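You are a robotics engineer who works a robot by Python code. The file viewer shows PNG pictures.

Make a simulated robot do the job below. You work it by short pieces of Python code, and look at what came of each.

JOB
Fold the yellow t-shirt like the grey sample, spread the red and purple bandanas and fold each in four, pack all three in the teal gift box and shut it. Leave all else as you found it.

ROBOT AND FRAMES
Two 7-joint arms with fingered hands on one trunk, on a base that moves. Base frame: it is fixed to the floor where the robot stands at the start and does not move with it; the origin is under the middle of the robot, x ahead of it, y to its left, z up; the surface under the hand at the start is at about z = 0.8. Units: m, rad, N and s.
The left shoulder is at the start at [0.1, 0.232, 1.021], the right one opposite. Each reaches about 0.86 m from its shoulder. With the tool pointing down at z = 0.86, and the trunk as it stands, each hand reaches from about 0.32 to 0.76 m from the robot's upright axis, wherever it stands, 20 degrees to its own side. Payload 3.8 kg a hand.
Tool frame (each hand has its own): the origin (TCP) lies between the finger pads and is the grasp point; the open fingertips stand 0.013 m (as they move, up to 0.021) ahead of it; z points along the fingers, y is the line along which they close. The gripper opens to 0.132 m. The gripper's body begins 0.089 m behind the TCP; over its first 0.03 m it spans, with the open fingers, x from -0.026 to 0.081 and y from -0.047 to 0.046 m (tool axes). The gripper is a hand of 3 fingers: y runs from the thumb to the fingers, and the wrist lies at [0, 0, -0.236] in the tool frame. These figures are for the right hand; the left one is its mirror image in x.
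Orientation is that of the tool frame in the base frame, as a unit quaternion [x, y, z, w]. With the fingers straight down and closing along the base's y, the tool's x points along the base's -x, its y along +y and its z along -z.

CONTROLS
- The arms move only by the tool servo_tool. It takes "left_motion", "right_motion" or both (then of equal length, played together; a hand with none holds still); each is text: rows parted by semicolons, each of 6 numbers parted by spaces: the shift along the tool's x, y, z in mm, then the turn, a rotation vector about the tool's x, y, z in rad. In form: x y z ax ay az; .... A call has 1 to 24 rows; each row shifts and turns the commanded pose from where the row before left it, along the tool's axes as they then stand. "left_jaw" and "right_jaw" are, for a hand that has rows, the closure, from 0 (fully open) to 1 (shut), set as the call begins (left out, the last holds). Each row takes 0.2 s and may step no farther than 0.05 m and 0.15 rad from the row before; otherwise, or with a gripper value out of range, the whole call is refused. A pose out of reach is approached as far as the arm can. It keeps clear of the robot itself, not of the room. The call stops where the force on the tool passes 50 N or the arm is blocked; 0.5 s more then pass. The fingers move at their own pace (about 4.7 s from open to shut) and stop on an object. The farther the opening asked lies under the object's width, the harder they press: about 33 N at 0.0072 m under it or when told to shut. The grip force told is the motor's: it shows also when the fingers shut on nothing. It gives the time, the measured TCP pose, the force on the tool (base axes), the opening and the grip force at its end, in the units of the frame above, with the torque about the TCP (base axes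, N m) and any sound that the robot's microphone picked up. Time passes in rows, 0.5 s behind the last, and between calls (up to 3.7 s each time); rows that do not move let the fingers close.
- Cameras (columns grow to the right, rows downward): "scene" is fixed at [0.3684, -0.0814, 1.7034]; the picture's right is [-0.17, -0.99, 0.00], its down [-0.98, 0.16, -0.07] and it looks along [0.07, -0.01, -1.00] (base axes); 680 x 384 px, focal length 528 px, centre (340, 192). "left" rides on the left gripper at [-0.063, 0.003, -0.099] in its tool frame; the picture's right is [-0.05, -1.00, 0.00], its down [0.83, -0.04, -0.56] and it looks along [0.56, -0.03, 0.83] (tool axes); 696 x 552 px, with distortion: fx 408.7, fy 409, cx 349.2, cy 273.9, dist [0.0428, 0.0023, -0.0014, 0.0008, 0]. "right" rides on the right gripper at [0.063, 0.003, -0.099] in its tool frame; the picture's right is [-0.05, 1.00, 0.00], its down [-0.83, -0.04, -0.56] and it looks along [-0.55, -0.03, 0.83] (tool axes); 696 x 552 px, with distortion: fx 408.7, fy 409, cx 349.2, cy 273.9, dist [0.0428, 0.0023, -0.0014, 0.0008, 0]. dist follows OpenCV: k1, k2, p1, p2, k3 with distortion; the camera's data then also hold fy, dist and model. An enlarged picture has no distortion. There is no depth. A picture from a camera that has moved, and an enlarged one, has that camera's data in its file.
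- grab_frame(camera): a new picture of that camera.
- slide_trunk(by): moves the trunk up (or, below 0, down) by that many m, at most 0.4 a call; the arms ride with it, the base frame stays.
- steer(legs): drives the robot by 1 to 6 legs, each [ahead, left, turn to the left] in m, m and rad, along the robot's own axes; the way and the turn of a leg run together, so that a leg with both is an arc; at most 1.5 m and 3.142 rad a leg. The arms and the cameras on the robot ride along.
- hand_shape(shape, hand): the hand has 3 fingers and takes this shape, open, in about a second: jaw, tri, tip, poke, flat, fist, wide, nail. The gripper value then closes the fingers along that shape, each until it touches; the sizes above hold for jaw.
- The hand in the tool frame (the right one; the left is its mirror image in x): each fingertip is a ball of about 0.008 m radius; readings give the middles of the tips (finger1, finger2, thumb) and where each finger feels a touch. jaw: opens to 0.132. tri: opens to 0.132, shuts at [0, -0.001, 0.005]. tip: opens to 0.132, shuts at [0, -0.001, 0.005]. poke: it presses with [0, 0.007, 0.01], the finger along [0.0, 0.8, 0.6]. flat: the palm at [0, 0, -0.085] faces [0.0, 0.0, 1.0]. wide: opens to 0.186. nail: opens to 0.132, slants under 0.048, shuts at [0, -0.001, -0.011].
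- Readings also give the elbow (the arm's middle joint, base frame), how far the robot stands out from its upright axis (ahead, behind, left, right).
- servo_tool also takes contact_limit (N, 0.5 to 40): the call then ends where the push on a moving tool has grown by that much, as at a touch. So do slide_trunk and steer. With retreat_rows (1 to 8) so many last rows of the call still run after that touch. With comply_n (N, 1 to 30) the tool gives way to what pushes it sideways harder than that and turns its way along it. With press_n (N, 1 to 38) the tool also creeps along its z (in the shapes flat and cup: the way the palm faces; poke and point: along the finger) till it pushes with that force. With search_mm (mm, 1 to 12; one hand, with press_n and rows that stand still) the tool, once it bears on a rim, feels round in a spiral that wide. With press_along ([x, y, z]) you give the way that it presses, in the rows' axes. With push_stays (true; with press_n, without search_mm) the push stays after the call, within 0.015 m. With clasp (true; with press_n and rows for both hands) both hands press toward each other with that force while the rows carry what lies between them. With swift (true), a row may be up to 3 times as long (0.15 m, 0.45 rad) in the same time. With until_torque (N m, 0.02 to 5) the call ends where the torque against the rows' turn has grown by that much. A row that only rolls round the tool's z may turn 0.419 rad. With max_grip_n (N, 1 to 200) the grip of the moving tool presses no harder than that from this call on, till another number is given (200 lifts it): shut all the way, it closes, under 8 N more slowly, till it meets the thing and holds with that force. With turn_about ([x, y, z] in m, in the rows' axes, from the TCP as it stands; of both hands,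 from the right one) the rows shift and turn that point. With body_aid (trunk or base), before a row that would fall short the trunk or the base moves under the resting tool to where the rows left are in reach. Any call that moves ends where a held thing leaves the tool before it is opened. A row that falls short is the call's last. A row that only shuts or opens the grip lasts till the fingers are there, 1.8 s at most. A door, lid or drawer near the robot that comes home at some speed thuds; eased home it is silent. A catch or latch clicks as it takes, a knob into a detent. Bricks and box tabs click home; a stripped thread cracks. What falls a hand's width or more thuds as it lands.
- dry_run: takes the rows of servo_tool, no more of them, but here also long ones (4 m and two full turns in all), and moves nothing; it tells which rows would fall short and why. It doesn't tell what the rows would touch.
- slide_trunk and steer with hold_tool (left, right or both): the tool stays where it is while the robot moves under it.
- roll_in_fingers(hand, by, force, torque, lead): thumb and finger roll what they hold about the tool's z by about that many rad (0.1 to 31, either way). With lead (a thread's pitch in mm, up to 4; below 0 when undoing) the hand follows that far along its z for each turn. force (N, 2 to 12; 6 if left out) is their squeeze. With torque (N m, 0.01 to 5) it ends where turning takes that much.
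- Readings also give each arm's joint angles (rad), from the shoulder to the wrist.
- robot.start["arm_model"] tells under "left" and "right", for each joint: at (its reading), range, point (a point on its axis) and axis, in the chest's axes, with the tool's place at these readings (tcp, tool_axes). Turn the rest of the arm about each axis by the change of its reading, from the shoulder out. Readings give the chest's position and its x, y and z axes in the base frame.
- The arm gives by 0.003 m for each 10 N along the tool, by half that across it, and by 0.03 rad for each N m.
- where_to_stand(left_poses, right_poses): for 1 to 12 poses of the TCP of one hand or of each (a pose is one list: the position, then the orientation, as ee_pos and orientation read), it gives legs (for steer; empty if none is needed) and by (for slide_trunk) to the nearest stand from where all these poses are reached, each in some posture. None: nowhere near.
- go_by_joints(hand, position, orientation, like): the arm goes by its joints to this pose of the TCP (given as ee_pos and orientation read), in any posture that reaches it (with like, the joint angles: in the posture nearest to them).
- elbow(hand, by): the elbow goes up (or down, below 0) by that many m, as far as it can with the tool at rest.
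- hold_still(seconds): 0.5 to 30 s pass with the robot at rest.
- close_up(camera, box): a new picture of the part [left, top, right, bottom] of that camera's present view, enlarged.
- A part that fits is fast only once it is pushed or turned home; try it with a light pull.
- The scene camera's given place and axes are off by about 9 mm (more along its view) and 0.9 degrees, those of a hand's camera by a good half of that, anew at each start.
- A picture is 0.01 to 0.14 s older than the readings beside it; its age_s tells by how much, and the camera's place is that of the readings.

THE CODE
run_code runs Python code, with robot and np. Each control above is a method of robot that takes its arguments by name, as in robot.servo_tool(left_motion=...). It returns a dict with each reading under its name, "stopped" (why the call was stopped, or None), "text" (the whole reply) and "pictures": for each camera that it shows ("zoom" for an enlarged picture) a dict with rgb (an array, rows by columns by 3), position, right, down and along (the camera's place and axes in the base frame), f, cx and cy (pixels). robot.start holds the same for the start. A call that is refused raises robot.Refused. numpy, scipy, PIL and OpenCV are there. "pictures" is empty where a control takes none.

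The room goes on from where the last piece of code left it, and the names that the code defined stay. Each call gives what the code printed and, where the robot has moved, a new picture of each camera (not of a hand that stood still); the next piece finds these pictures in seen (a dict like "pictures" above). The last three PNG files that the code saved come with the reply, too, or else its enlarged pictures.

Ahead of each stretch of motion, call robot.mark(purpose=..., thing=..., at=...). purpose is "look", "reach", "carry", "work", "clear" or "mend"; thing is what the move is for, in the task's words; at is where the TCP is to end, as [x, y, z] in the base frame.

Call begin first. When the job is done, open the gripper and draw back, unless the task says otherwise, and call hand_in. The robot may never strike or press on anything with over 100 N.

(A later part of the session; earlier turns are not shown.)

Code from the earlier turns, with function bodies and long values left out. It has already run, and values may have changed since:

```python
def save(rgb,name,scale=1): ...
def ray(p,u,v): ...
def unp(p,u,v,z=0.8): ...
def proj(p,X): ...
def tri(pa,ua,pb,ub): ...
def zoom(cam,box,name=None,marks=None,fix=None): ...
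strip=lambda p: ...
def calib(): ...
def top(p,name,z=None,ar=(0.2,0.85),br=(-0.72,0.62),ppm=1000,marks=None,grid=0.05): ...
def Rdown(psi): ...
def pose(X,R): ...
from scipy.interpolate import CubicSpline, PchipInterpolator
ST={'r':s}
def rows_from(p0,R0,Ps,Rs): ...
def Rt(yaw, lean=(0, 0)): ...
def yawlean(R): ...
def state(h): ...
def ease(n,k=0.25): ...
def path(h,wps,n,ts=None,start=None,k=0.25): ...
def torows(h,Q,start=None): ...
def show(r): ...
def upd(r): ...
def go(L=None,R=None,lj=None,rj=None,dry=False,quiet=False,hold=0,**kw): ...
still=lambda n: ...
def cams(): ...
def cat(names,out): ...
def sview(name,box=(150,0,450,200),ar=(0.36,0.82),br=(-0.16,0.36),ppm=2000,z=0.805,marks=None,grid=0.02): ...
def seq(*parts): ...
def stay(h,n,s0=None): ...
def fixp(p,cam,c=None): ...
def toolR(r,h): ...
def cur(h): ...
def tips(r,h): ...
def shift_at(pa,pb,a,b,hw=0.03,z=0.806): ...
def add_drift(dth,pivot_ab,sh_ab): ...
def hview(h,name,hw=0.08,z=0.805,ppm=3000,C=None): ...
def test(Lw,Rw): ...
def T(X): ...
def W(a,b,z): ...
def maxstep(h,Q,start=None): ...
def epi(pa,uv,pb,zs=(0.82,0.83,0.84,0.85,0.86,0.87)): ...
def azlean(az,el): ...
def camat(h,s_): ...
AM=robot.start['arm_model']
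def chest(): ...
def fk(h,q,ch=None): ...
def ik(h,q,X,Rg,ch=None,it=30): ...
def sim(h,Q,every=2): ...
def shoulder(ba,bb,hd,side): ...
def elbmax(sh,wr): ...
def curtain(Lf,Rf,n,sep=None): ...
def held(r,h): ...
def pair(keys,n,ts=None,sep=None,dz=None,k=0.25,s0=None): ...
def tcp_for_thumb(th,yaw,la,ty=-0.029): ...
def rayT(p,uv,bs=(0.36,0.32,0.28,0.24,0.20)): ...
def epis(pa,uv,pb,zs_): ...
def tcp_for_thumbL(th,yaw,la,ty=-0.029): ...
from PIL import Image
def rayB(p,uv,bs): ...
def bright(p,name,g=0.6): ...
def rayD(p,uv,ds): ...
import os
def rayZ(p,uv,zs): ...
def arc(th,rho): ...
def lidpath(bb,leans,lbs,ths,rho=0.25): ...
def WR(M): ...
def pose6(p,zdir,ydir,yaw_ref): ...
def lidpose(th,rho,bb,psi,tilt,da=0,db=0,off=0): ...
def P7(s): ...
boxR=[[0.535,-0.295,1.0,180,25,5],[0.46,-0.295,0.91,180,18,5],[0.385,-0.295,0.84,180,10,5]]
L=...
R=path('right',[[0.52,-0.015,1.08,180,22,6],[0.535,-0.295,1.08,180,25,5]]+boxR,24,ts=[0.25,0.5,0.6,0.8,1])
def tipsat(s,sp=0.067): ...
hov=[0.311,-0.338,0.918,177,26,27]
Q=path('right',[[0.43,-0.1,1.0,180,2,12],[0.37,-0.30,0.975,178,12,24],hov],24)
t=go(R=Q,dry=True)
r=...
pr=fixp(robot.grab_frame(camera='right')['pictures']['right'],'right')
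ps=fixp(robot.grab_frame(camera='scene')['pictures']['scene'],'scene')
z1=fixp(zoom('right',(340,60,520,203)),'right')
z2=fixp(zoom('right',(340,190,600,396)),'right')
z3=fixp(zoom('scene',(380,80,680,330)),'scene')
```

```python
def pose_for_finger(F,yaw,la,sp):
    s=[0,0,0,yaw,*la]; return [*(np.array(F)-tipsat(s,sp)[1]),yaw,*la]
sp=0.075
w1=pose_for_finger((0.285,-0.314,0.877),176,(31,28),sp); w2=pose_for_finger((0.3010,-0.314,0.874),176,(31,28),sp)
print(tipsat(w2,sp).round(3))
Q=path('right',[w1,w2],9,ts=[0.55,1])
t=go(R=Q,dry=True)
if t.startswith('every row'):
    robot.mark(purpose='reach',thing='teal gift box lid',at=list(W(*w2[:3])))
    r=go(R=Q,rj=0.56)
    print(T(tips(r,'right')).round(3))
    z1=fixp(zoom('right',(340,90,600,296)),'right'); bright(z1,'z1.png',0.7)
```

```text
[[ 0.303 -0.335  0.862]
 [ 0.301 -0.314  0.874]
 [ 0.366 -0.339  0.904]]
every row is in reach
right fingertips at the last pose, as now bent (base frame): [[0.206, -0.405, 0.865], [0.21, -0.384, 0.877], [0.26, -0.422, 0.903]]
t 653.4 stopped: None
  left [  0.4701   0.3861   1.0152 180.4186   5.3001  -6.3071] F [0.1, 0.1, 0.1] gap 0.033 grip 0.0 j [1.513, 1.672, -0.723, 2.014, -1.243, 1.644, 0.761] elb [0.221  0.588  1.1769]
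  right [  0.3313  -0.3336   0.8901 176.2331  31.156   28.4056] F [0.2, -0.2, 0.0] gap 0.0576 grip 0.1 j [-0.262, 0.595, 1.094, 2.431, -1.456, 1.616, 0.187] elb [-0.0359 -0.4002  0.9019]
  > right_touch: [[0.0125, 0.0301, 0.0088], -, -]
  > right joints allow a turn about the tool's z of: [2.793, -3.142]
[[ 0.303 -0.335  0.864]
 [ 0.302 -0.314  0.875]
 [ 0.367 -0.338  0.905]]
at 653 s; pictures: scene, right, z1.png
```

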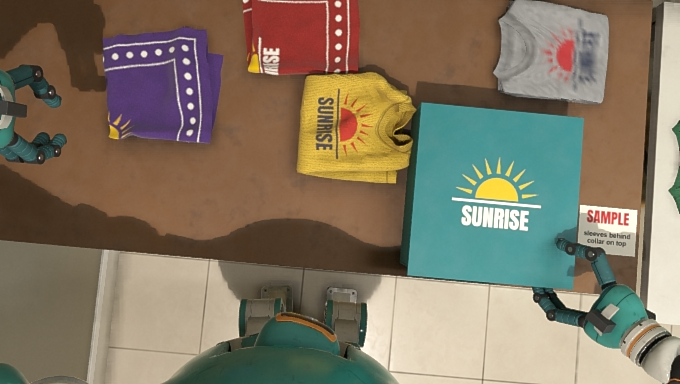

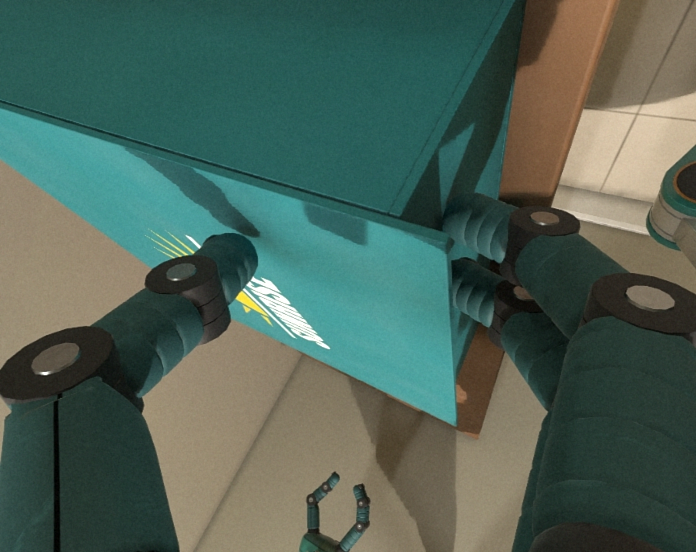

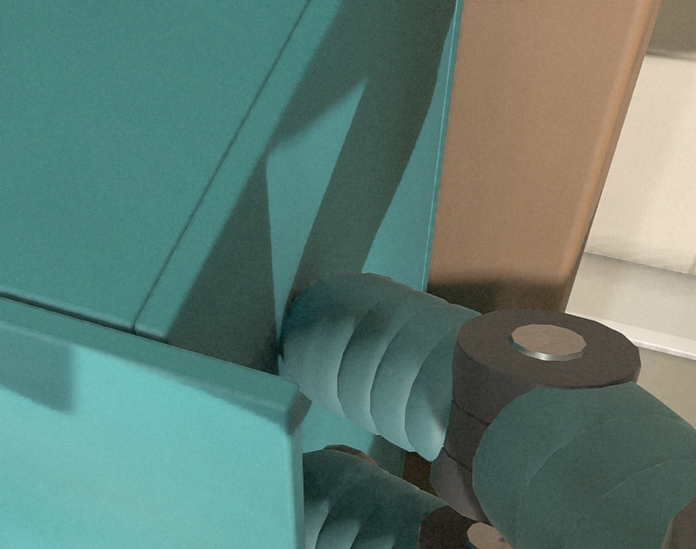

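```python
w1=pose_for_finger((0.3010,-0.314,0.895),176,(31,28),sp); w2=pose_for_finger((0.3035,-0.314,0.915),176,(31,28),sp)
Q=path('right',[w1,w2],8,ts=[0.52,1],k=0.1)
robot.mark(purpose='work',thing='teal gift box lid',at=list(W(*w2[:3])))
r=go(R=Q,contact_limit=8)
print(T(tips(r,'right')).round(3))
```

```text
t 655.4 stopped: None
  left [  0.4701   0.3861   1.0152 180.4186   5.3001  -6.3071] F [0.2, -0.1, 0.4] gap 0.033 grip 0.1 j [1.513, 1.672, -0.723, 2.014, -1.243, 1.644, 0.761] elb [0.2203 0.5877 1.1771]
  right [  0.3347  -0.3335   0.9303 175.6496  30.9187  27.786 ] F [0.0, -0.1, -0.6] gap 0.0582 grip 0.2 j [-0.257, 0.712, 1.19, 2.442, -1.354, 1.632, 0.316] elb [-0.0211 -0.4281  0.924 ]
  > right_touch: [-, [-0.0151, 0.0366, -0.0031], -]
  > right joints allow a turn about the tool's z of: [2.793, -3.316]
[[ 0.306 -0.334  0.905]
 [ 0.304 -0.313  0.914]
 [ 0.37  -0.338  0.945]]
at 655 s; pictures: scene, right
```

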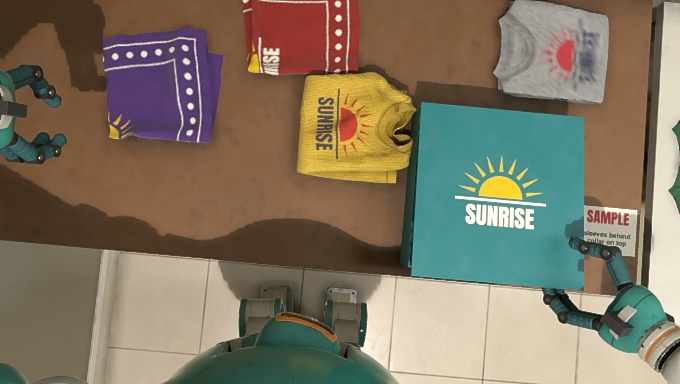

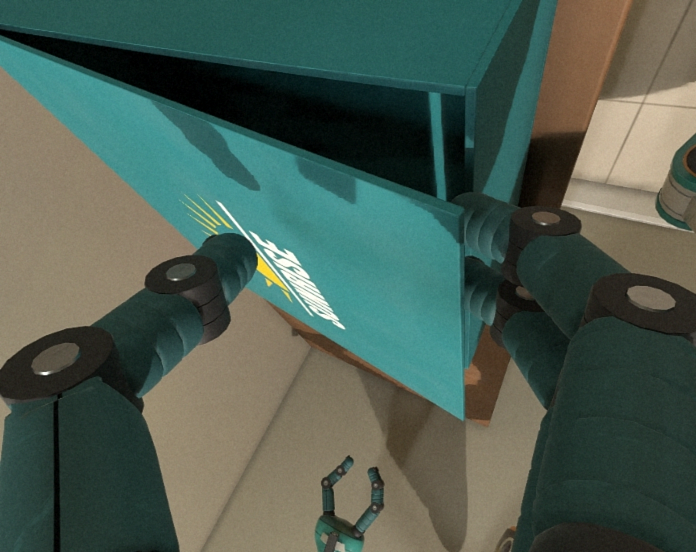

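```python
HA,HZ=0.568,0.888
def lidQ(keys,n,sp0,sp1,ncl=7,k=0.2,ts=None):
    # keys: phi,rho,b,yaw,leanA,leanB for the left-most fingertip
    s=state('right'); F=tipsat(s,sp0)[1]
    k0=[np.degrees(np.arctan2(F[2]-HZ,HA-F[0])),np.hypot(F[2]-HZ,HA-F[0]),F[1],*s[3:]]
    K=np.array([k0]+keys,float); t=np.abs(K[:,0]-K[0,0])/abs(K[-1,0]-K[0,0]) if ts is None else np.r_[0,ts]
    V=PchipInterpolator(t,K)(ease(n,k)); Q=[]
    for i,v in enumerate(V):
        sp_=sp0+(sp1-sp0)*min(1,(i+1)/ncl); a,z=arc(v[0],v[1]); Q.append(pose_for_finger((a,v[2],z),v[3],v[4:6],sp_))
    return np.array(Q)
Q=lidQ([[15,0.254,-0.313,176,29,25],[35,0.243,-0.31,177,25,17],[60,0.238,-0.305,179,19,8],[87,0.236,-0.30,180,13,3]],24,0.075,0.038)
print(maxstep('right',Q)); print(Q[::4].round(3))
t=go(R=Q,dry=True)
```

```text
(np.float64(17.298973958012656), np.float64(0.033227398333303196))
[[  0.334  -0.333   0.932 175.672  30.782  27.608]
 [  0.35   -0.329   0.978 176.165  28.24   23.624]
 [  0.383  -0.325   1.034 176.975  25.09   17.159]
 [  0.431  -0.321   1.081 178.293  21.326  11.001]
 [  0.489  -0.317   1.114 179.304  17.584   6.534]
 [  0.551  -0.313   1.13  179.889  14.158   3.633]]
every row is in reach
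right fingertips at the last pose, as now bent (base frame): [[0.432, -0.454, 1.119], [0.437, -0.431, 1.119], [0.505, -0.462, 1.137]]
at 655 s; pictures: scene
```

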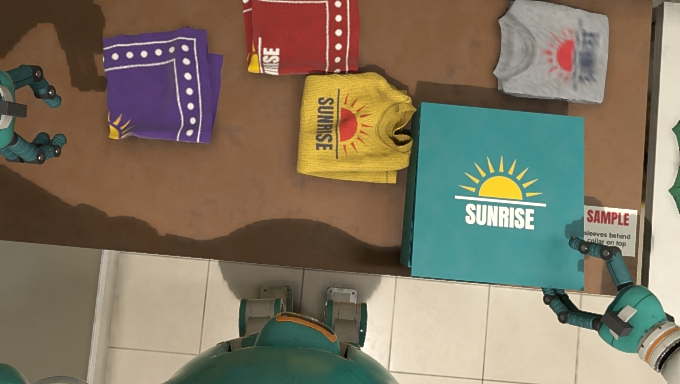

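```python
robot.mark(purpose='work',thing='teal gift box lid',at=list(W(*Q[-1,:3])))
r=go(R=Q,rj=0.84)
print(T(tips(r,'right')).round(3))
```

```text
t 658.2 stopped: stopped in row 12 (right hand): the held thing left the tool; the commanded pose is now the measured one
  left [  0.4702   0.3862   1.0151 180.4186   5.3001  -6.3071] F [0.2, 0.1, 0.4] gap 0.033 grip 0.1 j [1.513, 1.67, -0.723, 2.014, -1.243, 1.644, 0.761] elb [0.2211 0.5881 1.177 ]
  right [  0.4158  -0.3221   1.0691 177.8843  22.6886  12.8459] F [0.2, 0.2, 0.0] gap 0.0214 grip 0.0 j [-0.201, 1.504, 1.288, 2.208, -1.223, 1.686, 0.728] elb [ 0.1207 -0.5153  1.1118]
  > right_touch: [-, [-0.0128, 0.0124, 0.0021], -]
  > right joints allow a turn about the tool's z of: [2.269, -3.84]
  > stopped in row 12 (right hand): the held thing left the tool; the commanded pose is now the measured one
[[ 0.4   -0.331  1.055]
 [ 0.4   -0.307  1.06 ]
 [ 0.435 -0.323  1.072]]
at 658 s; pictures: scene, right
```

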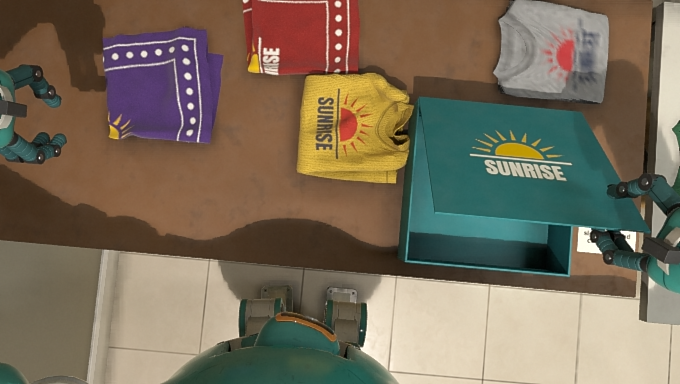

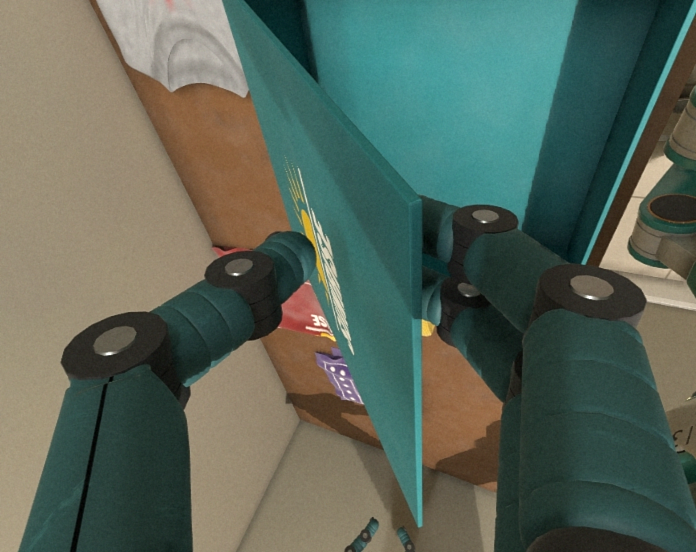

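```python
z3=fixp(zoom('scene',(380,80,680,330)),'scene'); bright(z3,'z3.png',0.8)
ps=fixp(robot.grab_frame(camera='scene')['pictures']['scene'],'scene')
for uv in [(417,97),(581,111),(405,261),(570,275)]: rayZ(ps,uv,[0.888])
```

```text
(417, 97) [[0.575, -0.104, 0.888]]
(581, 111) [[0.578, -0.362, 0.888]]
(405, 261) [[0.32, -0.107, 0.888]]
(570, 275) [[0.322, -0.363, 0.888]]
at 658 s; pictures: z3.png
```

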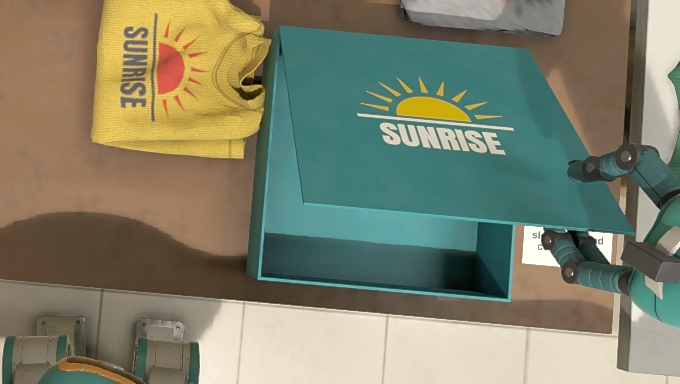

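```python
HA=0.577
Q=lidQ([[62,0.242,-0.303,179,18,8],[88,0.238,-0.30,180,13,3]],13,0.038,0.038)
t=go(R=Q,dry=True)
if t.startswith('every row'):
    robot.mark(purpose='work',thing='teal gift box lid',at=list(W(*Q[-1,:3])))
    r=go(R=Q)
    print(T(tips(r,'right')).round(3))
```

```text
every row is in reach
right fingertips at the last pose, as now bent (base frame): [[0.461, -0.463, 1.124], [0.468, -0.44, 1.126], [0.5, -0.462, 1.134]]
t 661.2 stopped: None
  left [  0.4702   0.3862   1.0152 180.4186   5.3001  -6.3071] F [0.0, 0.1, 0.4] gap 0.033 grip 0.0 j [1.513, 1.672, -0.723, 2.014, -1.243, 1.644, 0.761] elb [0.2211 0.5881 1.177 ]
  right [  0.5861  -0.3124   1.1338 180.0312  12.8166   2.8037] F [0.6, 0.0, 0.0] gap 0.0189 grip 0.0 j [-0.328, 2.267, 1.052, 1.391, -1.091, 1.592, 0.419] elb [ 0.2604 -0.4196  1.2773]
  > right joints allow a turn about the tool's z of: [2.618, -3.316]
[[ 0.569 -0.324  1.124]
 [ 0.57  -0.3    1.124]
 [ 0.605 -0.312  1.134]]
at 661 s; pictures: scene, right
```

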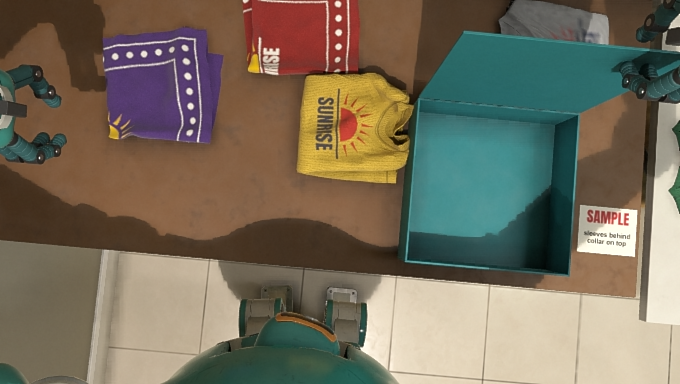

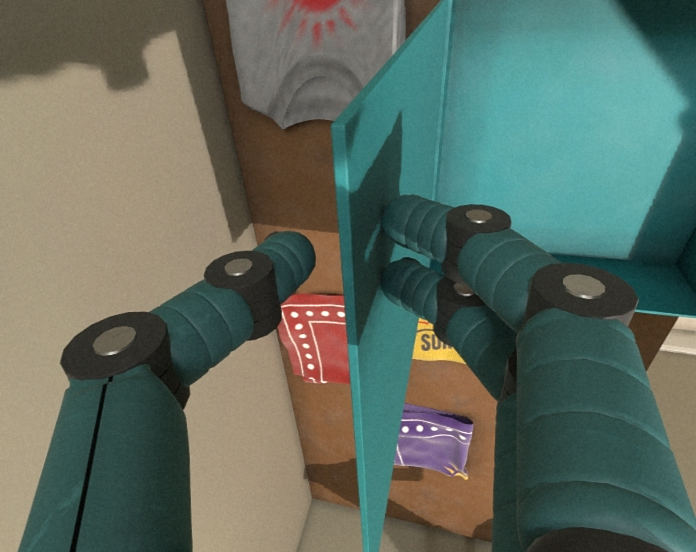

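```python
Q=lidQ([[101,0.236,-0.30,180,7,0]],7,0.036,0.036)
t=go(R=Q,dry=True)
if t.startswith('every row'):
    robot.mark(purpose='work',thing='teal gift box lid',at=list(W(*Q[-1,:3])))
    r=go(R=Q,contact_limit=3)
    print(T(tips(r,'right')).round(3))
```

```text
every row is in reach
right fingertips at the last pose, as now bent (base frame): [[0.512, -0.477, 1.12], [0.52, -0.455, 1.119], [0.552, -0.476, 1.126]]
t 663.8 stopped: None
  left [  0.4701   0.3863   1.0151 180.4186   5.3001  -6.3071] F [0.0, 0.4, 0.1] gap 0.033 grip 0.0 j [1.513, 1.672, -0.723, 2.014, -1.243, 1.644, 0.761] elb [0.2211 0.5881 1.177 ]
  right [  0.6394  -0.3119   1.1272 180.1877   7.1792   0.1652] F [-0.1, 0.8, 0.7] gap 0.0211 grip 0.0 j [-0.529, 2.531, 1.068, 0.967, -1.018, 1.658, 0.223] elb [ 0.322  -0.3554  1.283 ]
  > right_touch: [[0.0112, 0.0119, 0.0072], [-0.0118, 0.0117, 0.0075], -]
  > right joints allow a turn about the tool's z of: [2.793, -3.142]
[[ 0.621 -0.324  1.12 ]
 [ 0.621 -0.3    1.12 ]
 [ 0.659 -0.312  1.125]]
at 664 s; pictures: scene, right
```

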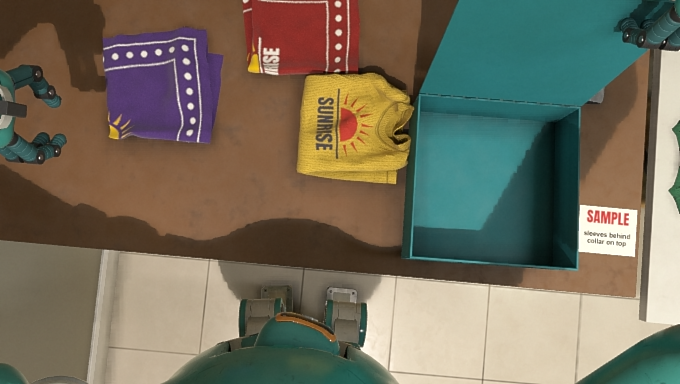

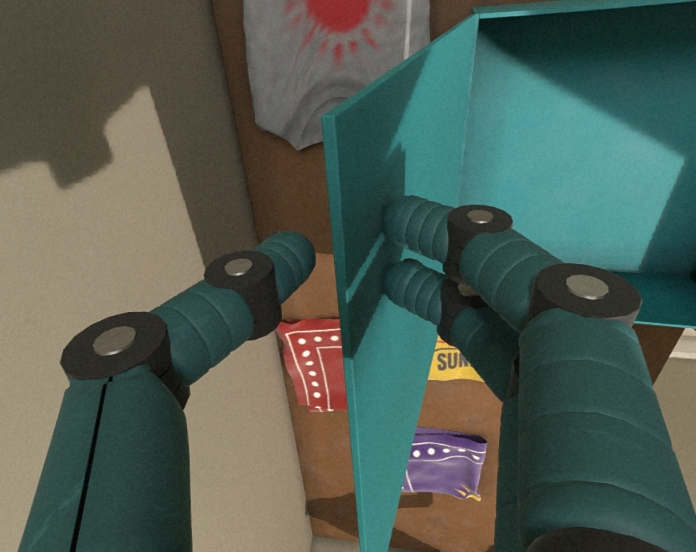

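```python
Q=lidQ([[94,0.238,-0.30,180,10,1]],8,0.038,0.038)
robot.mark(purpose='mend',thing='teal gift box lid',at=list(W(*Q[-1,:3])))
r=go(R=Q)
print(T(tips(r,'right')).round(3))
z3=fixp(zoom('scene',(380,0,680,300)),'scene'); bright(z3,'z3.png',0.8)
```

```text
t 665.8 stopped: None
  left [  0.4702   0.3862   1.0151 180.4186   5.3001  -6.3071] F [0.0, 0.4, 0.2] gap 0.033 grip 0.1 j [1.513, 1.672, -0.723, 2.014, -1.241, 1.644, 0.761] elb [0.2202 0.5878 1.177 ]
  right [  0.6119  -0.3122   1.1331 179.7524   9.874    0.8236] F [0.7, -0.3, 0.2] gap 0.0208 grip 0.1 j [-0.421, 2.395, 1.059, 1.201, -1.061, 1.623, 0.339] elb [ 0.2897 -0.389   1.2859]
  > right joints allow a turn about the tool's z of: [2.793, -3.316]
[[ 0.594 -0.324  1.125]
 [ 0.595 -0.3    1.125]
 [ 0.631 -0.312  1.132]]
at 666 s; pictures: scene, right, z3.png
```

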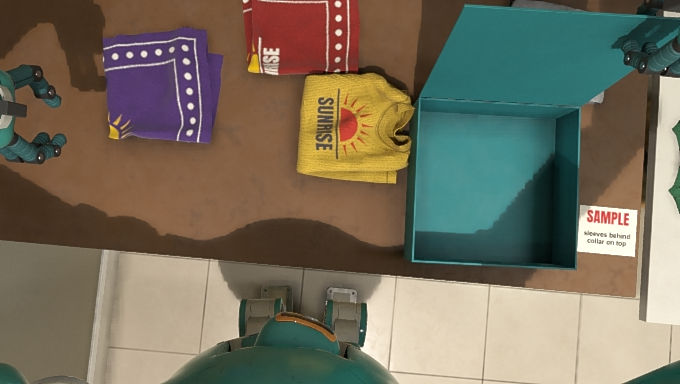

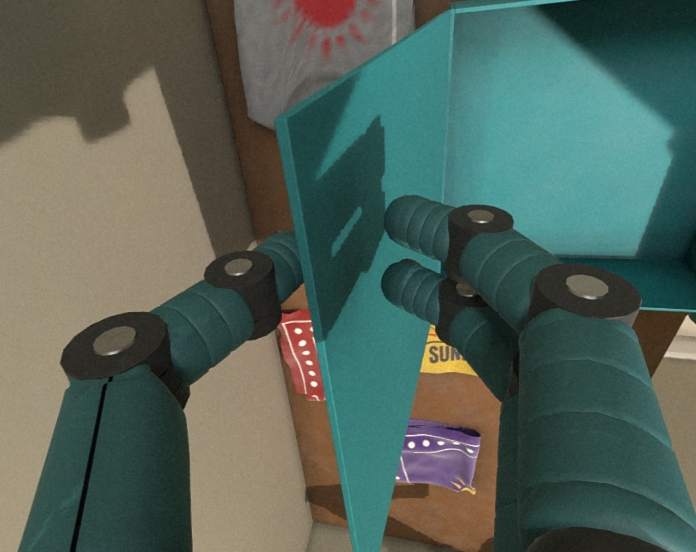

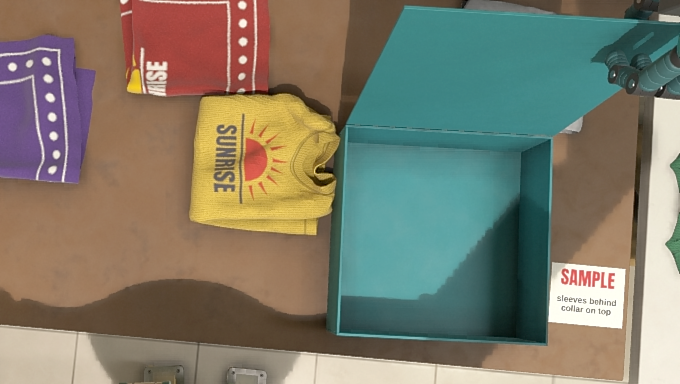

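```python
zb=fixp(zoom('scene',(380,0,680,300)),'scene')
for uv in [(345,127),(553,138),(338,335),(547,343)]: rayZ(zb,uv,[0.888])
for uv in [(355,143),(521,151),(341,305)]: rayZ(zb,uv,[0.803])
rayZ(zb,(405,6),[1.14,1.15,1.155,1.16])
pr=fixp(robot.grab_frame(camera='right')['pictures']['right'],'right')
rayZ(pr,(283,116),[1.14,1.15,1.155,1.16]); rayZ(pr,(452,8),[0.888])
z1=fixp(zoom('right',(220,90,480,330)),'right'); bright(z1,'z1.png',0.7)
```

```text
(345, 127) [[0.572, -0.106, 0.888]]
(553, 138) [[0.583, -0.361, 0.888]]
(338, 335) [[0.32, -0.119, 0.888]]
(547, 343) [[0.334, -0.371, 0.888]]
(355, 143) [[0.573, -0.134, 0.803]]
(521, 151) [[0.584, -0.358, 0.803]]
(341, 305) [[0.355, -0.134, 0.803]]
(405, 6) [[0.618, -0.112, 1.14], [0.614, -0.109, 1.15], [0.612, -0.108, 1.155], [0.61, -0.107, 1.16]]
(283, 116) [[0.623, -0.352, 1.14], [0.619, -0.354, 1.15], [0.617, -0.356, 1.155], [0.615, -0.357, 1.16]]
(452, 8) [[0.579, -0.357, 0.888]]
at 666 s; pictures: z1.png
```

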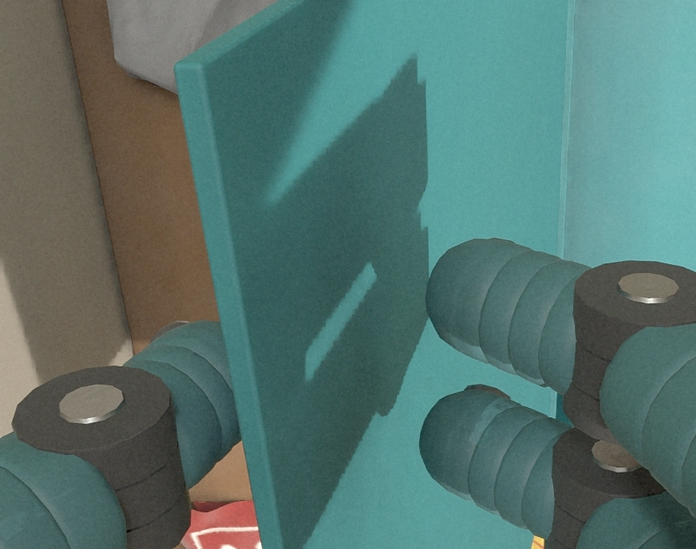

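```python
R1=path('right',[[0.617,-0.312,1.182,180,14,1],[0.56,-0.28,1.19,180,16,3],[0.51,-0.16,1.14,180,14,5]],13,ts=[0.3,0.6,1],k=0.15)
R2=path('right',[[0.495,0.10,1.0,180,10,9],[0.500,0.262,0.885,180,7,9]],18,start=R1[-1],ts=[0.55,1],k=0.2)
L2=path('left',[[0.487,0.375,0.885,180,7,-4]],18)
print(maxstep('right',R1))
t=go(R=np.vstack([R1[1::2],R2]),dry=True); t2=go(L=L2,dry=True)
if t.startswith('every row') and t2.startswith('every row'):
    robot.mark(purpose='clear',thing='teal gift box lid',at=list(W(*R1[-1,:3])))
    r=go(R=R1,quiet=True)
    if not r['stopped']:
        robot.mark(purpose='reach',thing='purple bandana',at=list(W(*R2[-1,:3])))
        r=go(L2,R2,lj=0.74,rj=0.58)
    else: show(r)
```

```text
(np.float64(35.0025984749704), np.float64(0.02237029280094474))
right hand would fall short: row 12, 13, 14, 15, 16, 17, 18, 19, 20, 21, 22, 23, 24 (row 12: joint 2 at its end (1 is at the shoulder); short by 0.036 m and 0.017 rad; another posture of the arm reaches the last pose; with body_aid the robot looks for a place from which the rows are in reach)
right fingertips at the last pose, as now bent (base frame): [[0.531, 0.115, 0.877], [0.538, 0.137, 0.881], [0.57, 0.116, 0.885]]
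every row is in reach
left fingertips at the last pose, as now bent (base frame): [[0.549, 0.249, 0.876], [0.543, 0.226, 0.878], [0.593, 0.225, 0.884]]
at 666 s; pictures: scene
```

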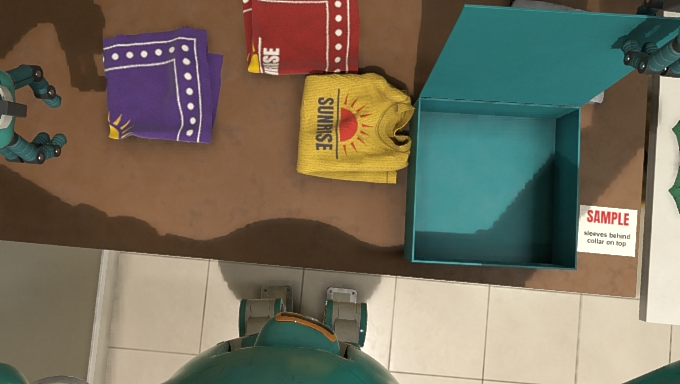

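```python
q0=np.array(ST['r']['right_joint angles']); p,Rr,P,Ax=fk('right',q0); print('axes',T(Ax).round(2)[:3])
def ikQ(h,q,Q):
    for s_ in Q: q,e=ik(h,q,W(*s_[:3]),Rt(s_[3],s_[4:6]))
    return q,e
def selfmotion(h,q,s_,sg,n=60):
    lo,hi=np.array(AM[h]['range']).T; out=[]; prev=None
    for i in range(n):
        p,R,P,Ax=fk(h,q); J=np.vstack([np.cross(Ax,p-P).T,0.25*Ax.T]); v=np.linalg.svd(J)[2][-1]
        if prev is None: v=v*sg*np.sign(v[0])
        elif v@prev<0: v=-v
        prev=v; q2=q+0.1*v
        if (q2<lo).any() or (q2>hi).any(): break
        q,e=ik(h,q2,W(*s_[:3]),Rt(s_[3],s_[4:6])); out.append(q)
    return out
for tgt in ([0.46,-0.28,1.15,180,14,5],[0.46,-0.15,1.12,180,14,5],[0.47,0.0,1.06,180,12,7]):
    q,e=ikQ('right',q0,path('right',[[0.617,-0.312,1.182,180,14,1],tgt],20)); print(tgt,q.round(2),round(e,3))
    for sg in (1,-1):
        o=selfmotion('right',q,tgt,sg)
        for qq in o[4::8]+o[-1:]: print('  ',sg,qq.round(2),T(fk('right',qq)[2][3]).round(2))
```

```text
axes [[ 0.17 -0.95  0.27]
 [-0.69  0.08  0.72]
 [ 0.5  -0.67  0.56]]
[0.46, -0.28, 1.15, 180, 14, 5] [-0.09  1.98  1.18  1.88 -1.08  1.78  0.77] 0.0
   1 [ 0.26  1.99  0.82  1.89 -1.05  1.76  0.76] [ 0.2  -0.47  1.24]
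   1 [ 0.77  2.09  0.24  1.92 -0.97  1.66  0.7 ] [ 0.18 -0.46  1.26]
   1 [ 0.83  2.49 -0.14  1.92 -0.67  1.34  0.4 ] [ 0.12 -0.4   1.35]
   1 [ 0.81  2.54 -0.17  1.92 -0.62  1.31  0.35] [ 0.12 -0.39  1.36]
   -1 [-0.44  1.98  1.53  1.87 -1.11  1.8   0.78] [ 0.21 -0.47  1.23]
   -1 [-1.    1.98  2.1   1.88 -1.16  1.83  0.79] [ 0.21 -0.47  1.23]
   -1 [-1.13  1.99  2.25  1.88 -1.17  1.84  0.8 ] [ 0.21 -0.47  1.22]
[0.46, -0.15, 1.12, 180, 14, 5] [-0.15  2.26  1.18  2.02 -1.    1.5   1.07] 0.0
   1 [ 0.15  2.33  0.82  2.03 -0.9   1.39  0.99] [ 0.22 -0.41  1.32]
   1 [ 0.46  2.54  0.37  2.04 -0.67  1.18  0.78] [ 0.17 -0.36  1.37]
   -1 [-0.47  2.24  1.54  2.01 -1.08  1.59  1.12] [ 0.26 -0.42  1.27]
   -1 [-0.98  2.28  2.11  2.02 -1.2   1.75  1.2 ] [ 0.29 -0.42  1.23]
   -1 [-1.1   2.31  2.26  2.03 -1.23  1.8   1.22] [ 0.3  -0.42  1.22]
[0.47, 0.0, 1.06, 180, 12, 7] [-0.49  2.54  1.42  2.04 -1.11  1.23  1.36] 0.025
   1 [-0.44  2.56  1.37  1.99 -1.09  1.23  1.38] [ 0.31 -0.34  1.31]
   -1 [-0.53  2.52  1.47  2.05 -1.13  1.25  1.37] [ 0.32 -0.35  1.29]
   -1 [-0.4   2.49  1.33  2.09 -1.08  1.17  1.33] [ 0.3  -0.36  1.31]
   -1 [-0.59  2.45  1.53  2.1  -1.16  1.24  1.37] [ 0.31 -0.37  1.28]
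   -1 [-0.61  2.42  1.55  2.09 -1.19  1.26  1.4 ] [ 0.31 -0.38  1.28]
   -1 [-0.56  2.39  1.5   2.15 -1.16  1.2   1.35] [ 0.3  -0.39  1.28]
   -1 [-0.55  2.36  1.48  2.17 -1.16  1.17  1.34] [ 0.29 -0.4   1.28]
   -1 [-0.51  2.33  1.43  2.19 -1.15  1.15  1.32] [ 0.28 -0.4   1.28]
   -1 [-0.49  2.3   1.41  2.21 -1.14  1.13  1.31] [ 0.28 -0.41  1.27]
at 666 s; pictures: none, as the robot has not moved
```

```python
for via in ([0.46,-0.30,1.08],[0.45,-0.33,1.05],[0.47,-0.26,1.02],[0.44,-0.28,1.0]):
    Q=path('right',[[0.617,-0.312,1.182,180,14,1],[0.55,-0.31,1.18,180,16,3],[*via,180,12,5],[0.47,-0.1,0.99,180,10,7],[0.495,0.10,0.95,180,10,9],[0.500,0.262,0.885,180,7,9]],24,k=0.1)
    t=robot.dry_run(right_motion=torows('right',Q))['text']; print(via,t.split('\n')[0][:200])
tgt=[0.50,-0.30,1.15,180,14,3]
qa,e=ikQ('right',q0,path('right',[[0.617,-0.312,1.182,180,14,1],tgt],20))
qb,e=ik('right',[2.26,0.45,-1.25,1.6,-1.45,1.4,1.7],W(0.5,0.262,0.90),Rt(180,(7,9))); print(qa.round(2),qb.round(2),e)
for u in np.linspace(0,1,11):
    p,Rr,P,Ax=fk('right',qa+(qb-qa)*u); print(T(p).round(2),T(P[3]).round(2),T(Rr[:,2]).round(2))
```

```text
[0.46, -0.3, 1.08] right hand would fall short: row 16, 17, 18, 19, 20, 21, 22, 23, 24 (row 16: joint 2 at its end (1 is at the shoulder); short by 0.039 m and 0.0 rad; another posture of the arm reaches the last pose; 
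[0.45, -0.33, 1.05] right hand would fall short: row 16, 17, 18, 19, 20, 21, 22, 23, 24 (row 16: joint 2 at its end (1 is at the shoulder); short by 0.024 m and 0.0 rad; another posture of the arm reaches the last pose; 
[0.47, -0.26, 1.02] right hand would fall short: row 15, 16, 17, 18, 19, 20, 21, 22, 23, 24 (row 15: joint 2 at its end (1 is at the shoulder); short by 0.003 m and 0.0 rad; another posture of the arm reaches the last po
[0.44, -0.28, 1.0] right hand would fall short: row 16, 17, 18, 19, 20, 21, 22, 23, 24 (row 16: joint 2 at its end (1 is at the shoulder); short by 0.027 m and 0.0 rad; another posture of the arm reaches the last pose; 
[-0.15  2.05  1.13  1.73 -1.13  1.74  0.64] [ 2.12  0.26 -1.41  1.34 -1.56  1.32  1.61] 6.862021853045504e-06
[ 0.5  -0.3   1.15] [ 0.22 -0.46  1.25] [ 0.24  0.05 -0.97]
[ 0.51 -0.36  1.13] [ 0.2  -0.49  1.2 ] [ 0.29  0.16 -0.94]
[ 0.53 -0.38  1.08] [ 0.2  -0.5   1.15] [ 0.32  0.3  -0.9 ]
[ 0.56 -0.36  1.02] [ 0.22 -0.5   1.09] [ 0.3   0.45 -0.84]
[ 0.59 -0.3   0.97] [ 0.27 -0.48  1.04] [ 0.23  0.57 -0.79]
[ 0.62 -0.2   0.94] [ 0.32 -0.44  1.01] [ 0.13  0.66 -0.74]
[ 0.63 -0.08  0.93] [ 0.38 -0.38  1.  ] [-0.    0.68 -0.73]
[0.61 0.04 0.92] [ 0.43 -0.3   1.02] [-0.11  0.63 -0.77]
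[0.57 0.14 0.92] [ 0.46 -0.23  1.06] [-0.14  0.5  -0.85]
[0.53 0.22 0.91] [ 0.46 -0.15  1.1 ] [-0.07  0.33 -0.94]
[0.5  0.26 0.9 ] [ 0.45 -0.07  1.16] [ 0.12  0.16 -0.98]
at 666 s; pictures: scene
```

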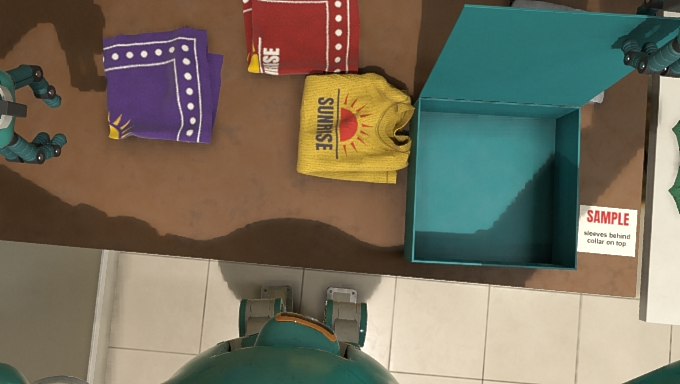

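```python
A_=[0.45,-0.30,1.11,180,12,4]
qa,e=ikQ('right',q0,path('right',[[0.617,-0.312,1.182,180,14,1],A_],20))
for B_ in ([0.45,-0.22,1.08,180,12,5],[0.455,-0.16,1.06,180,12,6],[0.46,-0.08,1.04,180,11,7]):
    qb,e=ik('right',[1.95,1.6,-1.0,2.1,-1.2,1.55,1.2],W(*B_[:3]),Rt(180,B_[4:])); print(qa.round(2),qb.round(2),round(e,4))
    for u in np.linspace(0,1,6):
        p,Rr,P,Ax=fk('right',qa+(qb-qa)*u); print('  ',T(p).round(2),T(P[3]).round(2),T(Rr[:,2]).round(2))
R1=path('right',[[0.617,-0.312,1.184,180,14,1],[0.56,-0.308,1.19,180,16,3],A_],12,ts=[0.27,0.55,1],k=0.15)
print(maxstep('right',R1)); t=go(R=R1,dry=True)
```

```text
[-0.13  1.88  1.15  1.96 -1.13  1.78  0.75] [ 1.96  1.82 -0.95  2.23 -1.12  1.64  1.02] 0.0001
   [ 0.45 -0.3   1.11] [ 0.19 -0.49  1.21] [ 0.21  0.07 -0.98]
   [ 0.45 -0.29  1.1 ] [ 0.2  -0.49  1.2 ] [ 0.21  0.08 -0.97]
   [ 0.46 -0.28  1.09] [ 0.21 -0.49  1.2 ] [ 0.22  0.09 -0.97]
   [ 0.46 -0.26  1.08] [ 0.22 -0.48  1.2 ] [ 0.21  0.1  -0.97]
   [ 0.46 -0.24  1.08] [ 0.23 -0.48  1.21] [ 0.21  0.1  -0.97]
   [ 0.45 -0.22  1.08] [ 0.24 -0.47  1.22] [ 0.21  0.09 -0.97]
[-0.13  1.88  1.15  1.96 -1.13  1.78  0.75] [ 1.98  1.64 -0.98  2.28 -1.19  1.6   1.23] 0.0
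   [ 0.45 -0.3   1.11] [ 0.19 -0.49  1.21] [ 0.21  0.07 -0.98]
   [ 0.45 -0.29  1.09] [ 0.2  -0.49  1.19] [ 0.22  0.1  -0.97]
   [ 0.46 -0.27  1.08] [ 0.22 -0.49  1.18] [ 0.22  0.14 -0.96]
   [ 0.47 -0.23  1.07] [ 0.24 -0.48  1.17] [ 0.21  0.17 -0.96]
   [ 0.46 -0.19  1.06] [ 0.27 -0.47  1.19] [ 0.2   0.16 -0.97]
   [ 0.45 -0.16  1.06] [ 0.29 -0.45  1.22] [ 0.21  0.1  -0.97]
[-0.13  1.88  1.15  1.96 -1.13  1.78  0.75] [ 2.02  1.36 -1.04  2.26 -1.28  1.58  1.47] 0.0
   [ 0.45 -0.3   1.11] [ 0.19 -0.49  1.21] [ 0.21  0.07 -0.98]
   [ 0.46 -0.3   1.08] [ 0.2  -0.5   1.17] [ 0.23  0.15 -0.96]
   [ 0.47 -0.26  1.06] [ 0.23 -0.49  1.14] [ 0.21  0.23 -0.95]
   [ 0.48 -0.19  1.05] [ 0.28 -0.48  1.14] [ 0.18  0.28 -0.94]
   [ 0.47 -0.13  1.04] [ 0.33 -0.44  1.16] [ 0.15  0.25 -0.96]
   [ 0.46 -0.08  1.04] [ 0.36 -0.4   1.21] [ 0.19  0.12 -0.97]
(np.float64(33.566009593039205), np.float64(0.02709335711941213))
every row is in reach
right fingertips at the last pose, as now bent (base frame): [[0.334, -0.415, 1.1], [0.341, -0.392, 1.102], [0.372, -0.413, 1.11]]
at 666 s; pictures: scene
```

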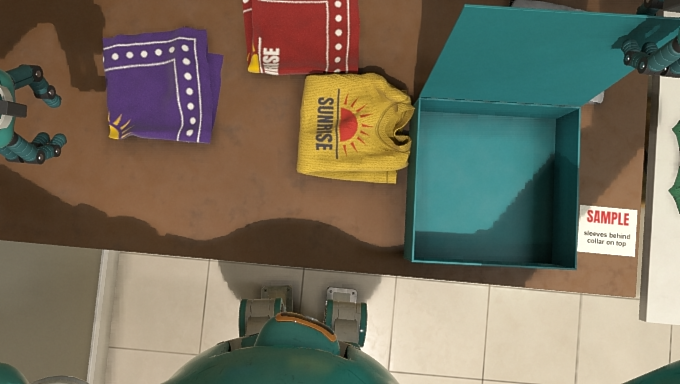

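```python
robot.mark(purpose='clear',thing='teal gift box lid',at=list(W(*R1[-1,:3])))
r=go(R=R1)
qa=np.array(r['right_joint angles']); B_=[0.46,-0.08,1.04,180,11,7]
for u in np.linspace(0,1,6):
    p,Rr,P,Ax=fk('right',qa+(qb-qa)*u); print('  ',T(p).round(2),T(P[3]).round(2),T(Rr[:,2]).round(2))
```

```text
t 668.7 stopped: None
  left [  0.4702   0.3862   1.0152 180.4186   5.3001  -6.3071] F [0.0, 0.5, 0.4] gap 0.033 grip 0.0 j [1.515, 1.672, -0.723, 2.014, -1.241, 1.644, 0.761] elb [0.2212 0.588  1.176 ]
  right [  0.4501  -0.2997   1.1104 179.9613  12.2919   4.1983] F [0.6, 0.1, 0.3] gap 0.0205 grip 0.1 j [-0.089, 1.881, 1.119, 1.965, -1.131, 1.778, 0.752] elb [ 0.1899 -0.4873  1.2078]
  > right joints allow a turn about the tool's z of: [2.269, -3.665]
   [ 0.45 -0.3   1.11] [ 0.19 -0.49  1.21] [ 0.21  0.07 -0.97]
   [ 0.46 -0.29  1.08] [ 0.2  -0.5   1.17] [ 0.23  0.15 -0.96]
   [ 0.47 -0.25  1.06] [ 0.23 -0.49  1.14] [ 0.21  0.24 -0.95]
   [ 0.48 -0.19  1.05] [ 0.28 -0.47  1.14] [ 0.18  0.28 -0.94]
   [ 0.47 -0.13  1.04] [ 0.33 -0.44  1.16] [ 0.16  0.25 -0.96]
   [ 0.46 -0.08  1.04] [ 0.36 -0.4   1.21] [ 0.19  0.12 -0.97]
at 669 s; pictures: scene, right
```

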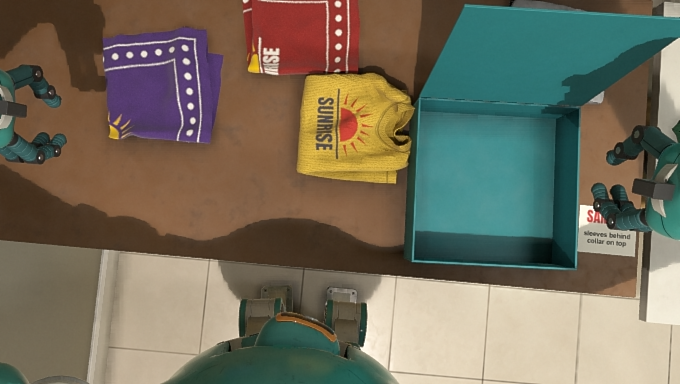

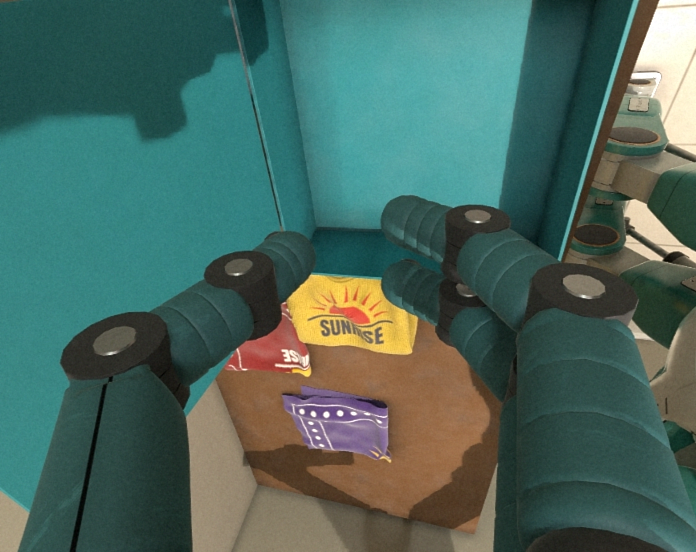

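```python
robot.mark(purpose='reach',thing='purple bandana',at=list(W(0.500,0.262,0.885)))
p7=P7(B_)
r=robot.go_by_joints(hand='right',position=p7[:3],orientation=p7[3:],like=[float(x) for x in qb]); upd(r); show(r)
R2=path('right',[[0.485,0.12,0.965,180,9,9],[0.500,0.262,0.885,180,7,9]],15,ts=[0.55,1],k=0.2)
L2=path('left',[[0.487,0.375,0.885,180,7,-4]],15)
t=go(L2,R2,dry=True)
if t.startswith('every row') and not r['stopped']:
    r=go(L2,R2,lj=0.74,rj=0.58)
    ims=[]
    for h in ('left','right'):
        p=fixp(robot.grab_frame(camera=h)['pictures'][h],h)
        top(p,'tmp.png',z=0.815,ar=(0.43,0.60),br=(0.19,0.45),ppm=2700,grid=0.02,marks=T(tips(r,h))); ims.append(Image.open('tmp.png').copy())
    im=Image.new('RGB',(ims[0].width,ims[0].height*2)); im.paste(ims[0],(0,0)); im.paste(ims[1],(0,ims[0].height)); im.save('both.png'); os.remove('tmp.png')
```

```text
t 673.5 stopped: None
  left [  0.4701   0.3861   1.0151 180.4186   5.3001  -6.3071] F [0.1, 0.4, 0.0] gap 0.033 grip 0.0 j [1.536, 1.677, -0.756, 2.016, -1.239, 1.632, 0.757] elb [0.2192 0.5876 1.1799]
  right [  0.4604  -0.0779   1.0396 180.2846  10.8291   7.0668] F [0.6, -0.1, 0.1] gap 0.0205 grip 0.1 j [1.988, 1.335, -0.997, 2.25, -1.288, 1.602, 1.478] elb [ 0.3671 -0.397   1.207 ]
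every row is in reach
left fingertips at the last pose, as now bent (base frame): [[0.55, 0.25, 0.876], [0.543, 0.227, 0.878], [0.593, 0.225, 0.884]]
right fingertips at the last pose, as now bent (base frame): [[0.533, 0.114, 0.876], [0.539, 0.137, 0.88], [0.571, 0.115, 0.884]]
t 677.0 stopped: None
  left [  0.4868   0.375    0.8852 179.844    6.9888  -3.8938] F [-0.1, 0.3, 0.4] gap 0.0352 grip 0.1 j [1.314, 1.574, -0.873, 2.1, -1.546, 1.382, 0.824] elb [0.2368 0.5881 1.1341]
  right [  0.5009   0.2619   0.885  180.053    7.2046   9.0898] F [0.5, 0.0, 0.1] gap 0.0547 grip 0.0 j [2.014, 0.232, -1.316, 1.344, -1.686, 1.395, 1.602] elb [ 0.4473 -0.0759  1.1221]
  > left joints allow a turn about the tool's z of: [3.84, -2.094]
  > right joints allow a turn about the tool's z of: [1.396, -4.538]
at 677 s; pictures: scene, right, left, both.png
```

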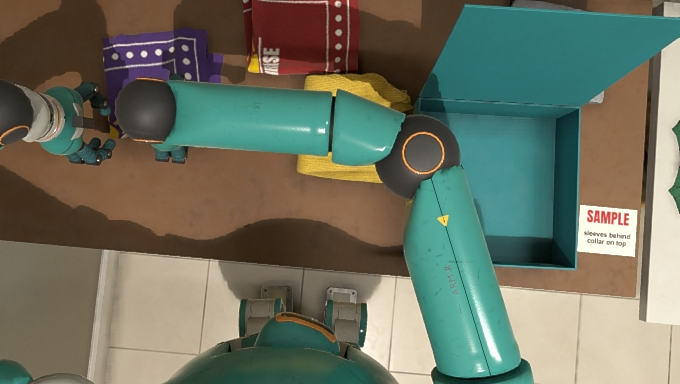

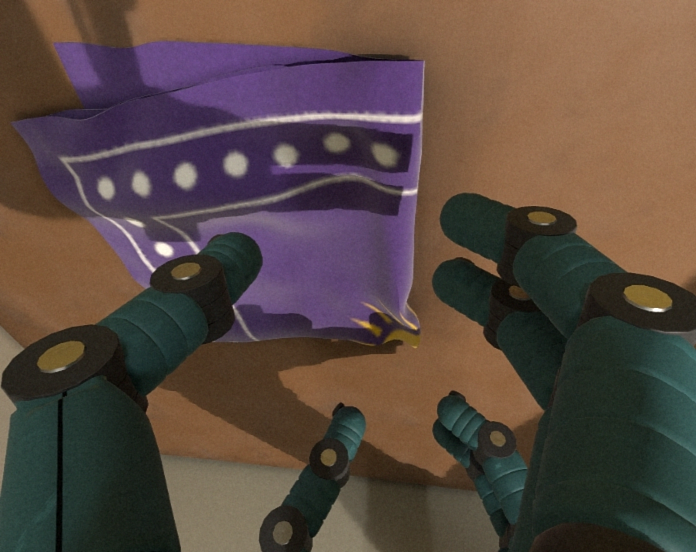

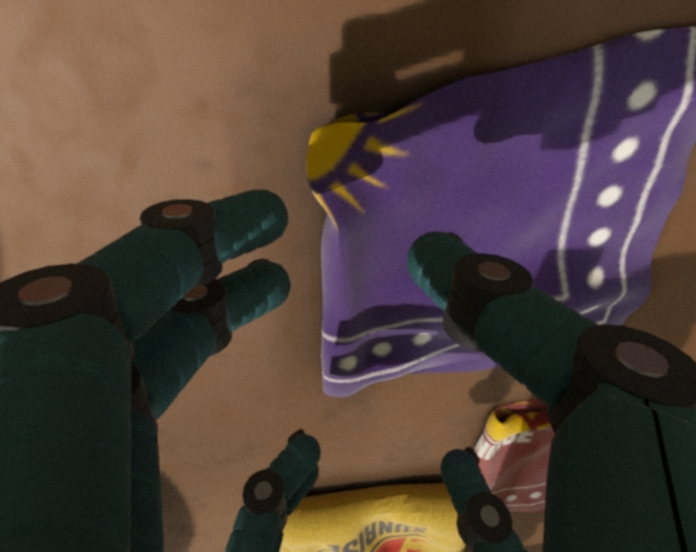

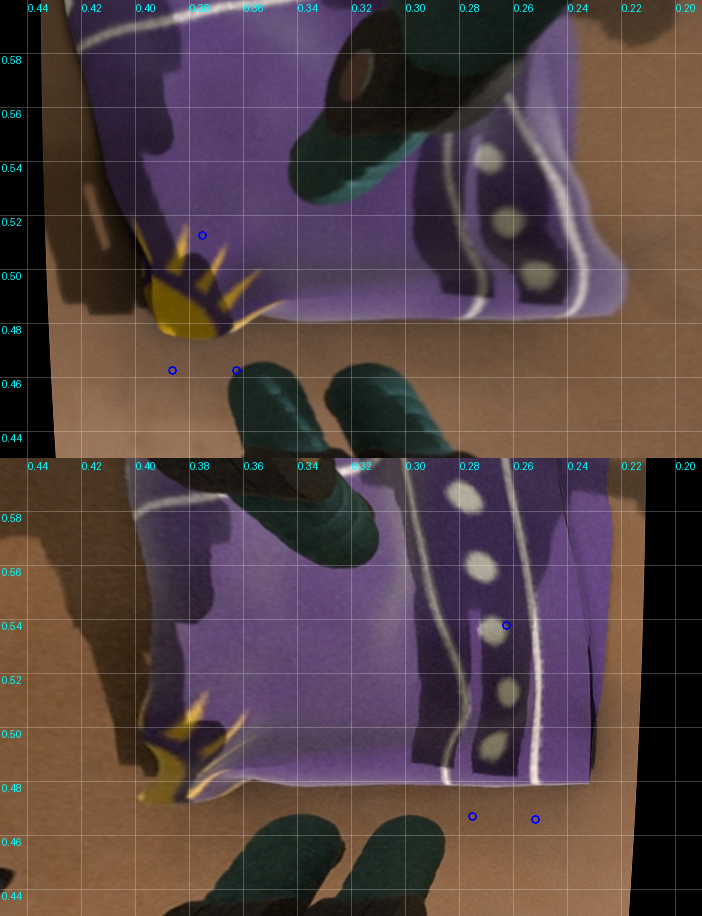

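```python
Lw=[0.4865,0.368,0.8185,180,7,-2]; Rw=[0.502,0.262,0.8145,180,6,4]
L=path('left',[Lw],7); R=path('right',[Rw],7)
t=go(L,R,dry=True)
if t.startswith('every row'):
    robot.mark(purpose='reach',thing='purple bandana',at=list(W(*Lw[:3])))
    r=go(L,R,quiet=True)
    r=go(still(3),still(3),press_n=5)
    r=go('; '.join(['0 0 0 0 0 0']*13),'; '.join(['0 1.6 0 0 0 0']*8+['0 0 0 0 0 0']*5),lj=1,rj=1,press_n=5)
    print(held(r,'left'),held(r,'right'))
    z1=fixp(zoom('right',(100,80,560,445)),'right'); bright(z1,'z1.png',0.7)
```

```text
every row is in reach
left fingertips at the last pose, as now bent (base frame): [[0.547, 0.243, 0.81], [0.54, 0.22, 0.811], [0.592, 0.218, 0.818]]
right fingertips at the last pose, as now bent (base frame): [[0.516, 0.118, 0.805], [0.523, 0.141, 0.807], [0.589, 0.11, 0.815]]
t 679.7 stopped: None
  left [  0.4863   0.3679   0.819  180.3487   7.1475  -1.9576] F [-0.2, 1.0, 5.5] gap 0.0349 grip 0.0 j [1.225, 1.475, -0.944, 2.098, -1.738, 1.321, 0.902] elb [0.2507 0.5826 1.099 ]
  right [  0.501    0.2618   0.8168 179.7052   5.6791   4.0238] F [0.0, 0.2, 5.6] gap 0.0547 grip 0.0 j [1.946, 0.122, -1.4, 1.185, -1.712, 1.379, 1.546] elb [ 0.4352 -0.05    1.088 ]
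  > left_touch: [[-0.0157, 0.023, 0.0141], -, -]
  > right_touch: [[0.0155, 0.0348, 0.0138], -, -]
  > left joints allow a turn about the tool's z of: [3.84, -2.094]
  > right joints allow a turn about the tool's z of: [1.396, -4.538]
t 682.8 stopped: None
  left [  0.4878   0.3671   0.8179 180.2575   7.4017  -2.0115] F [0.7, -0.8, 4.5] gap 0.0 grip 33.2 j [1.22, 1.473, -0.942, 2.098, -1.744, 1.312, 0.902] elb [0.2503 0.5838 1.0979]
  right [  0.4886   0.2627   0.8154 179.7745   6.0022   4.0729] F [-0.7, 1.0, 5.8] gap 0.0 grip 0.1 j [1.944, 0.126, -1.407, 1.237, -1.724, 1.377, 1.597] elb [ 0.4354 -0.051   1.088 ]
  > right_touch: [[0.0164, 0.0096, 0.0154], -, -]
  > left joints allow a turn about the tool's z of: [3.84, -2.094]
  > right joints allow a turn about the tool's z of: [1.396, -4.538]
0.0119 0.0178
at 683 s; pictures: scene, right, left, z1.png
```

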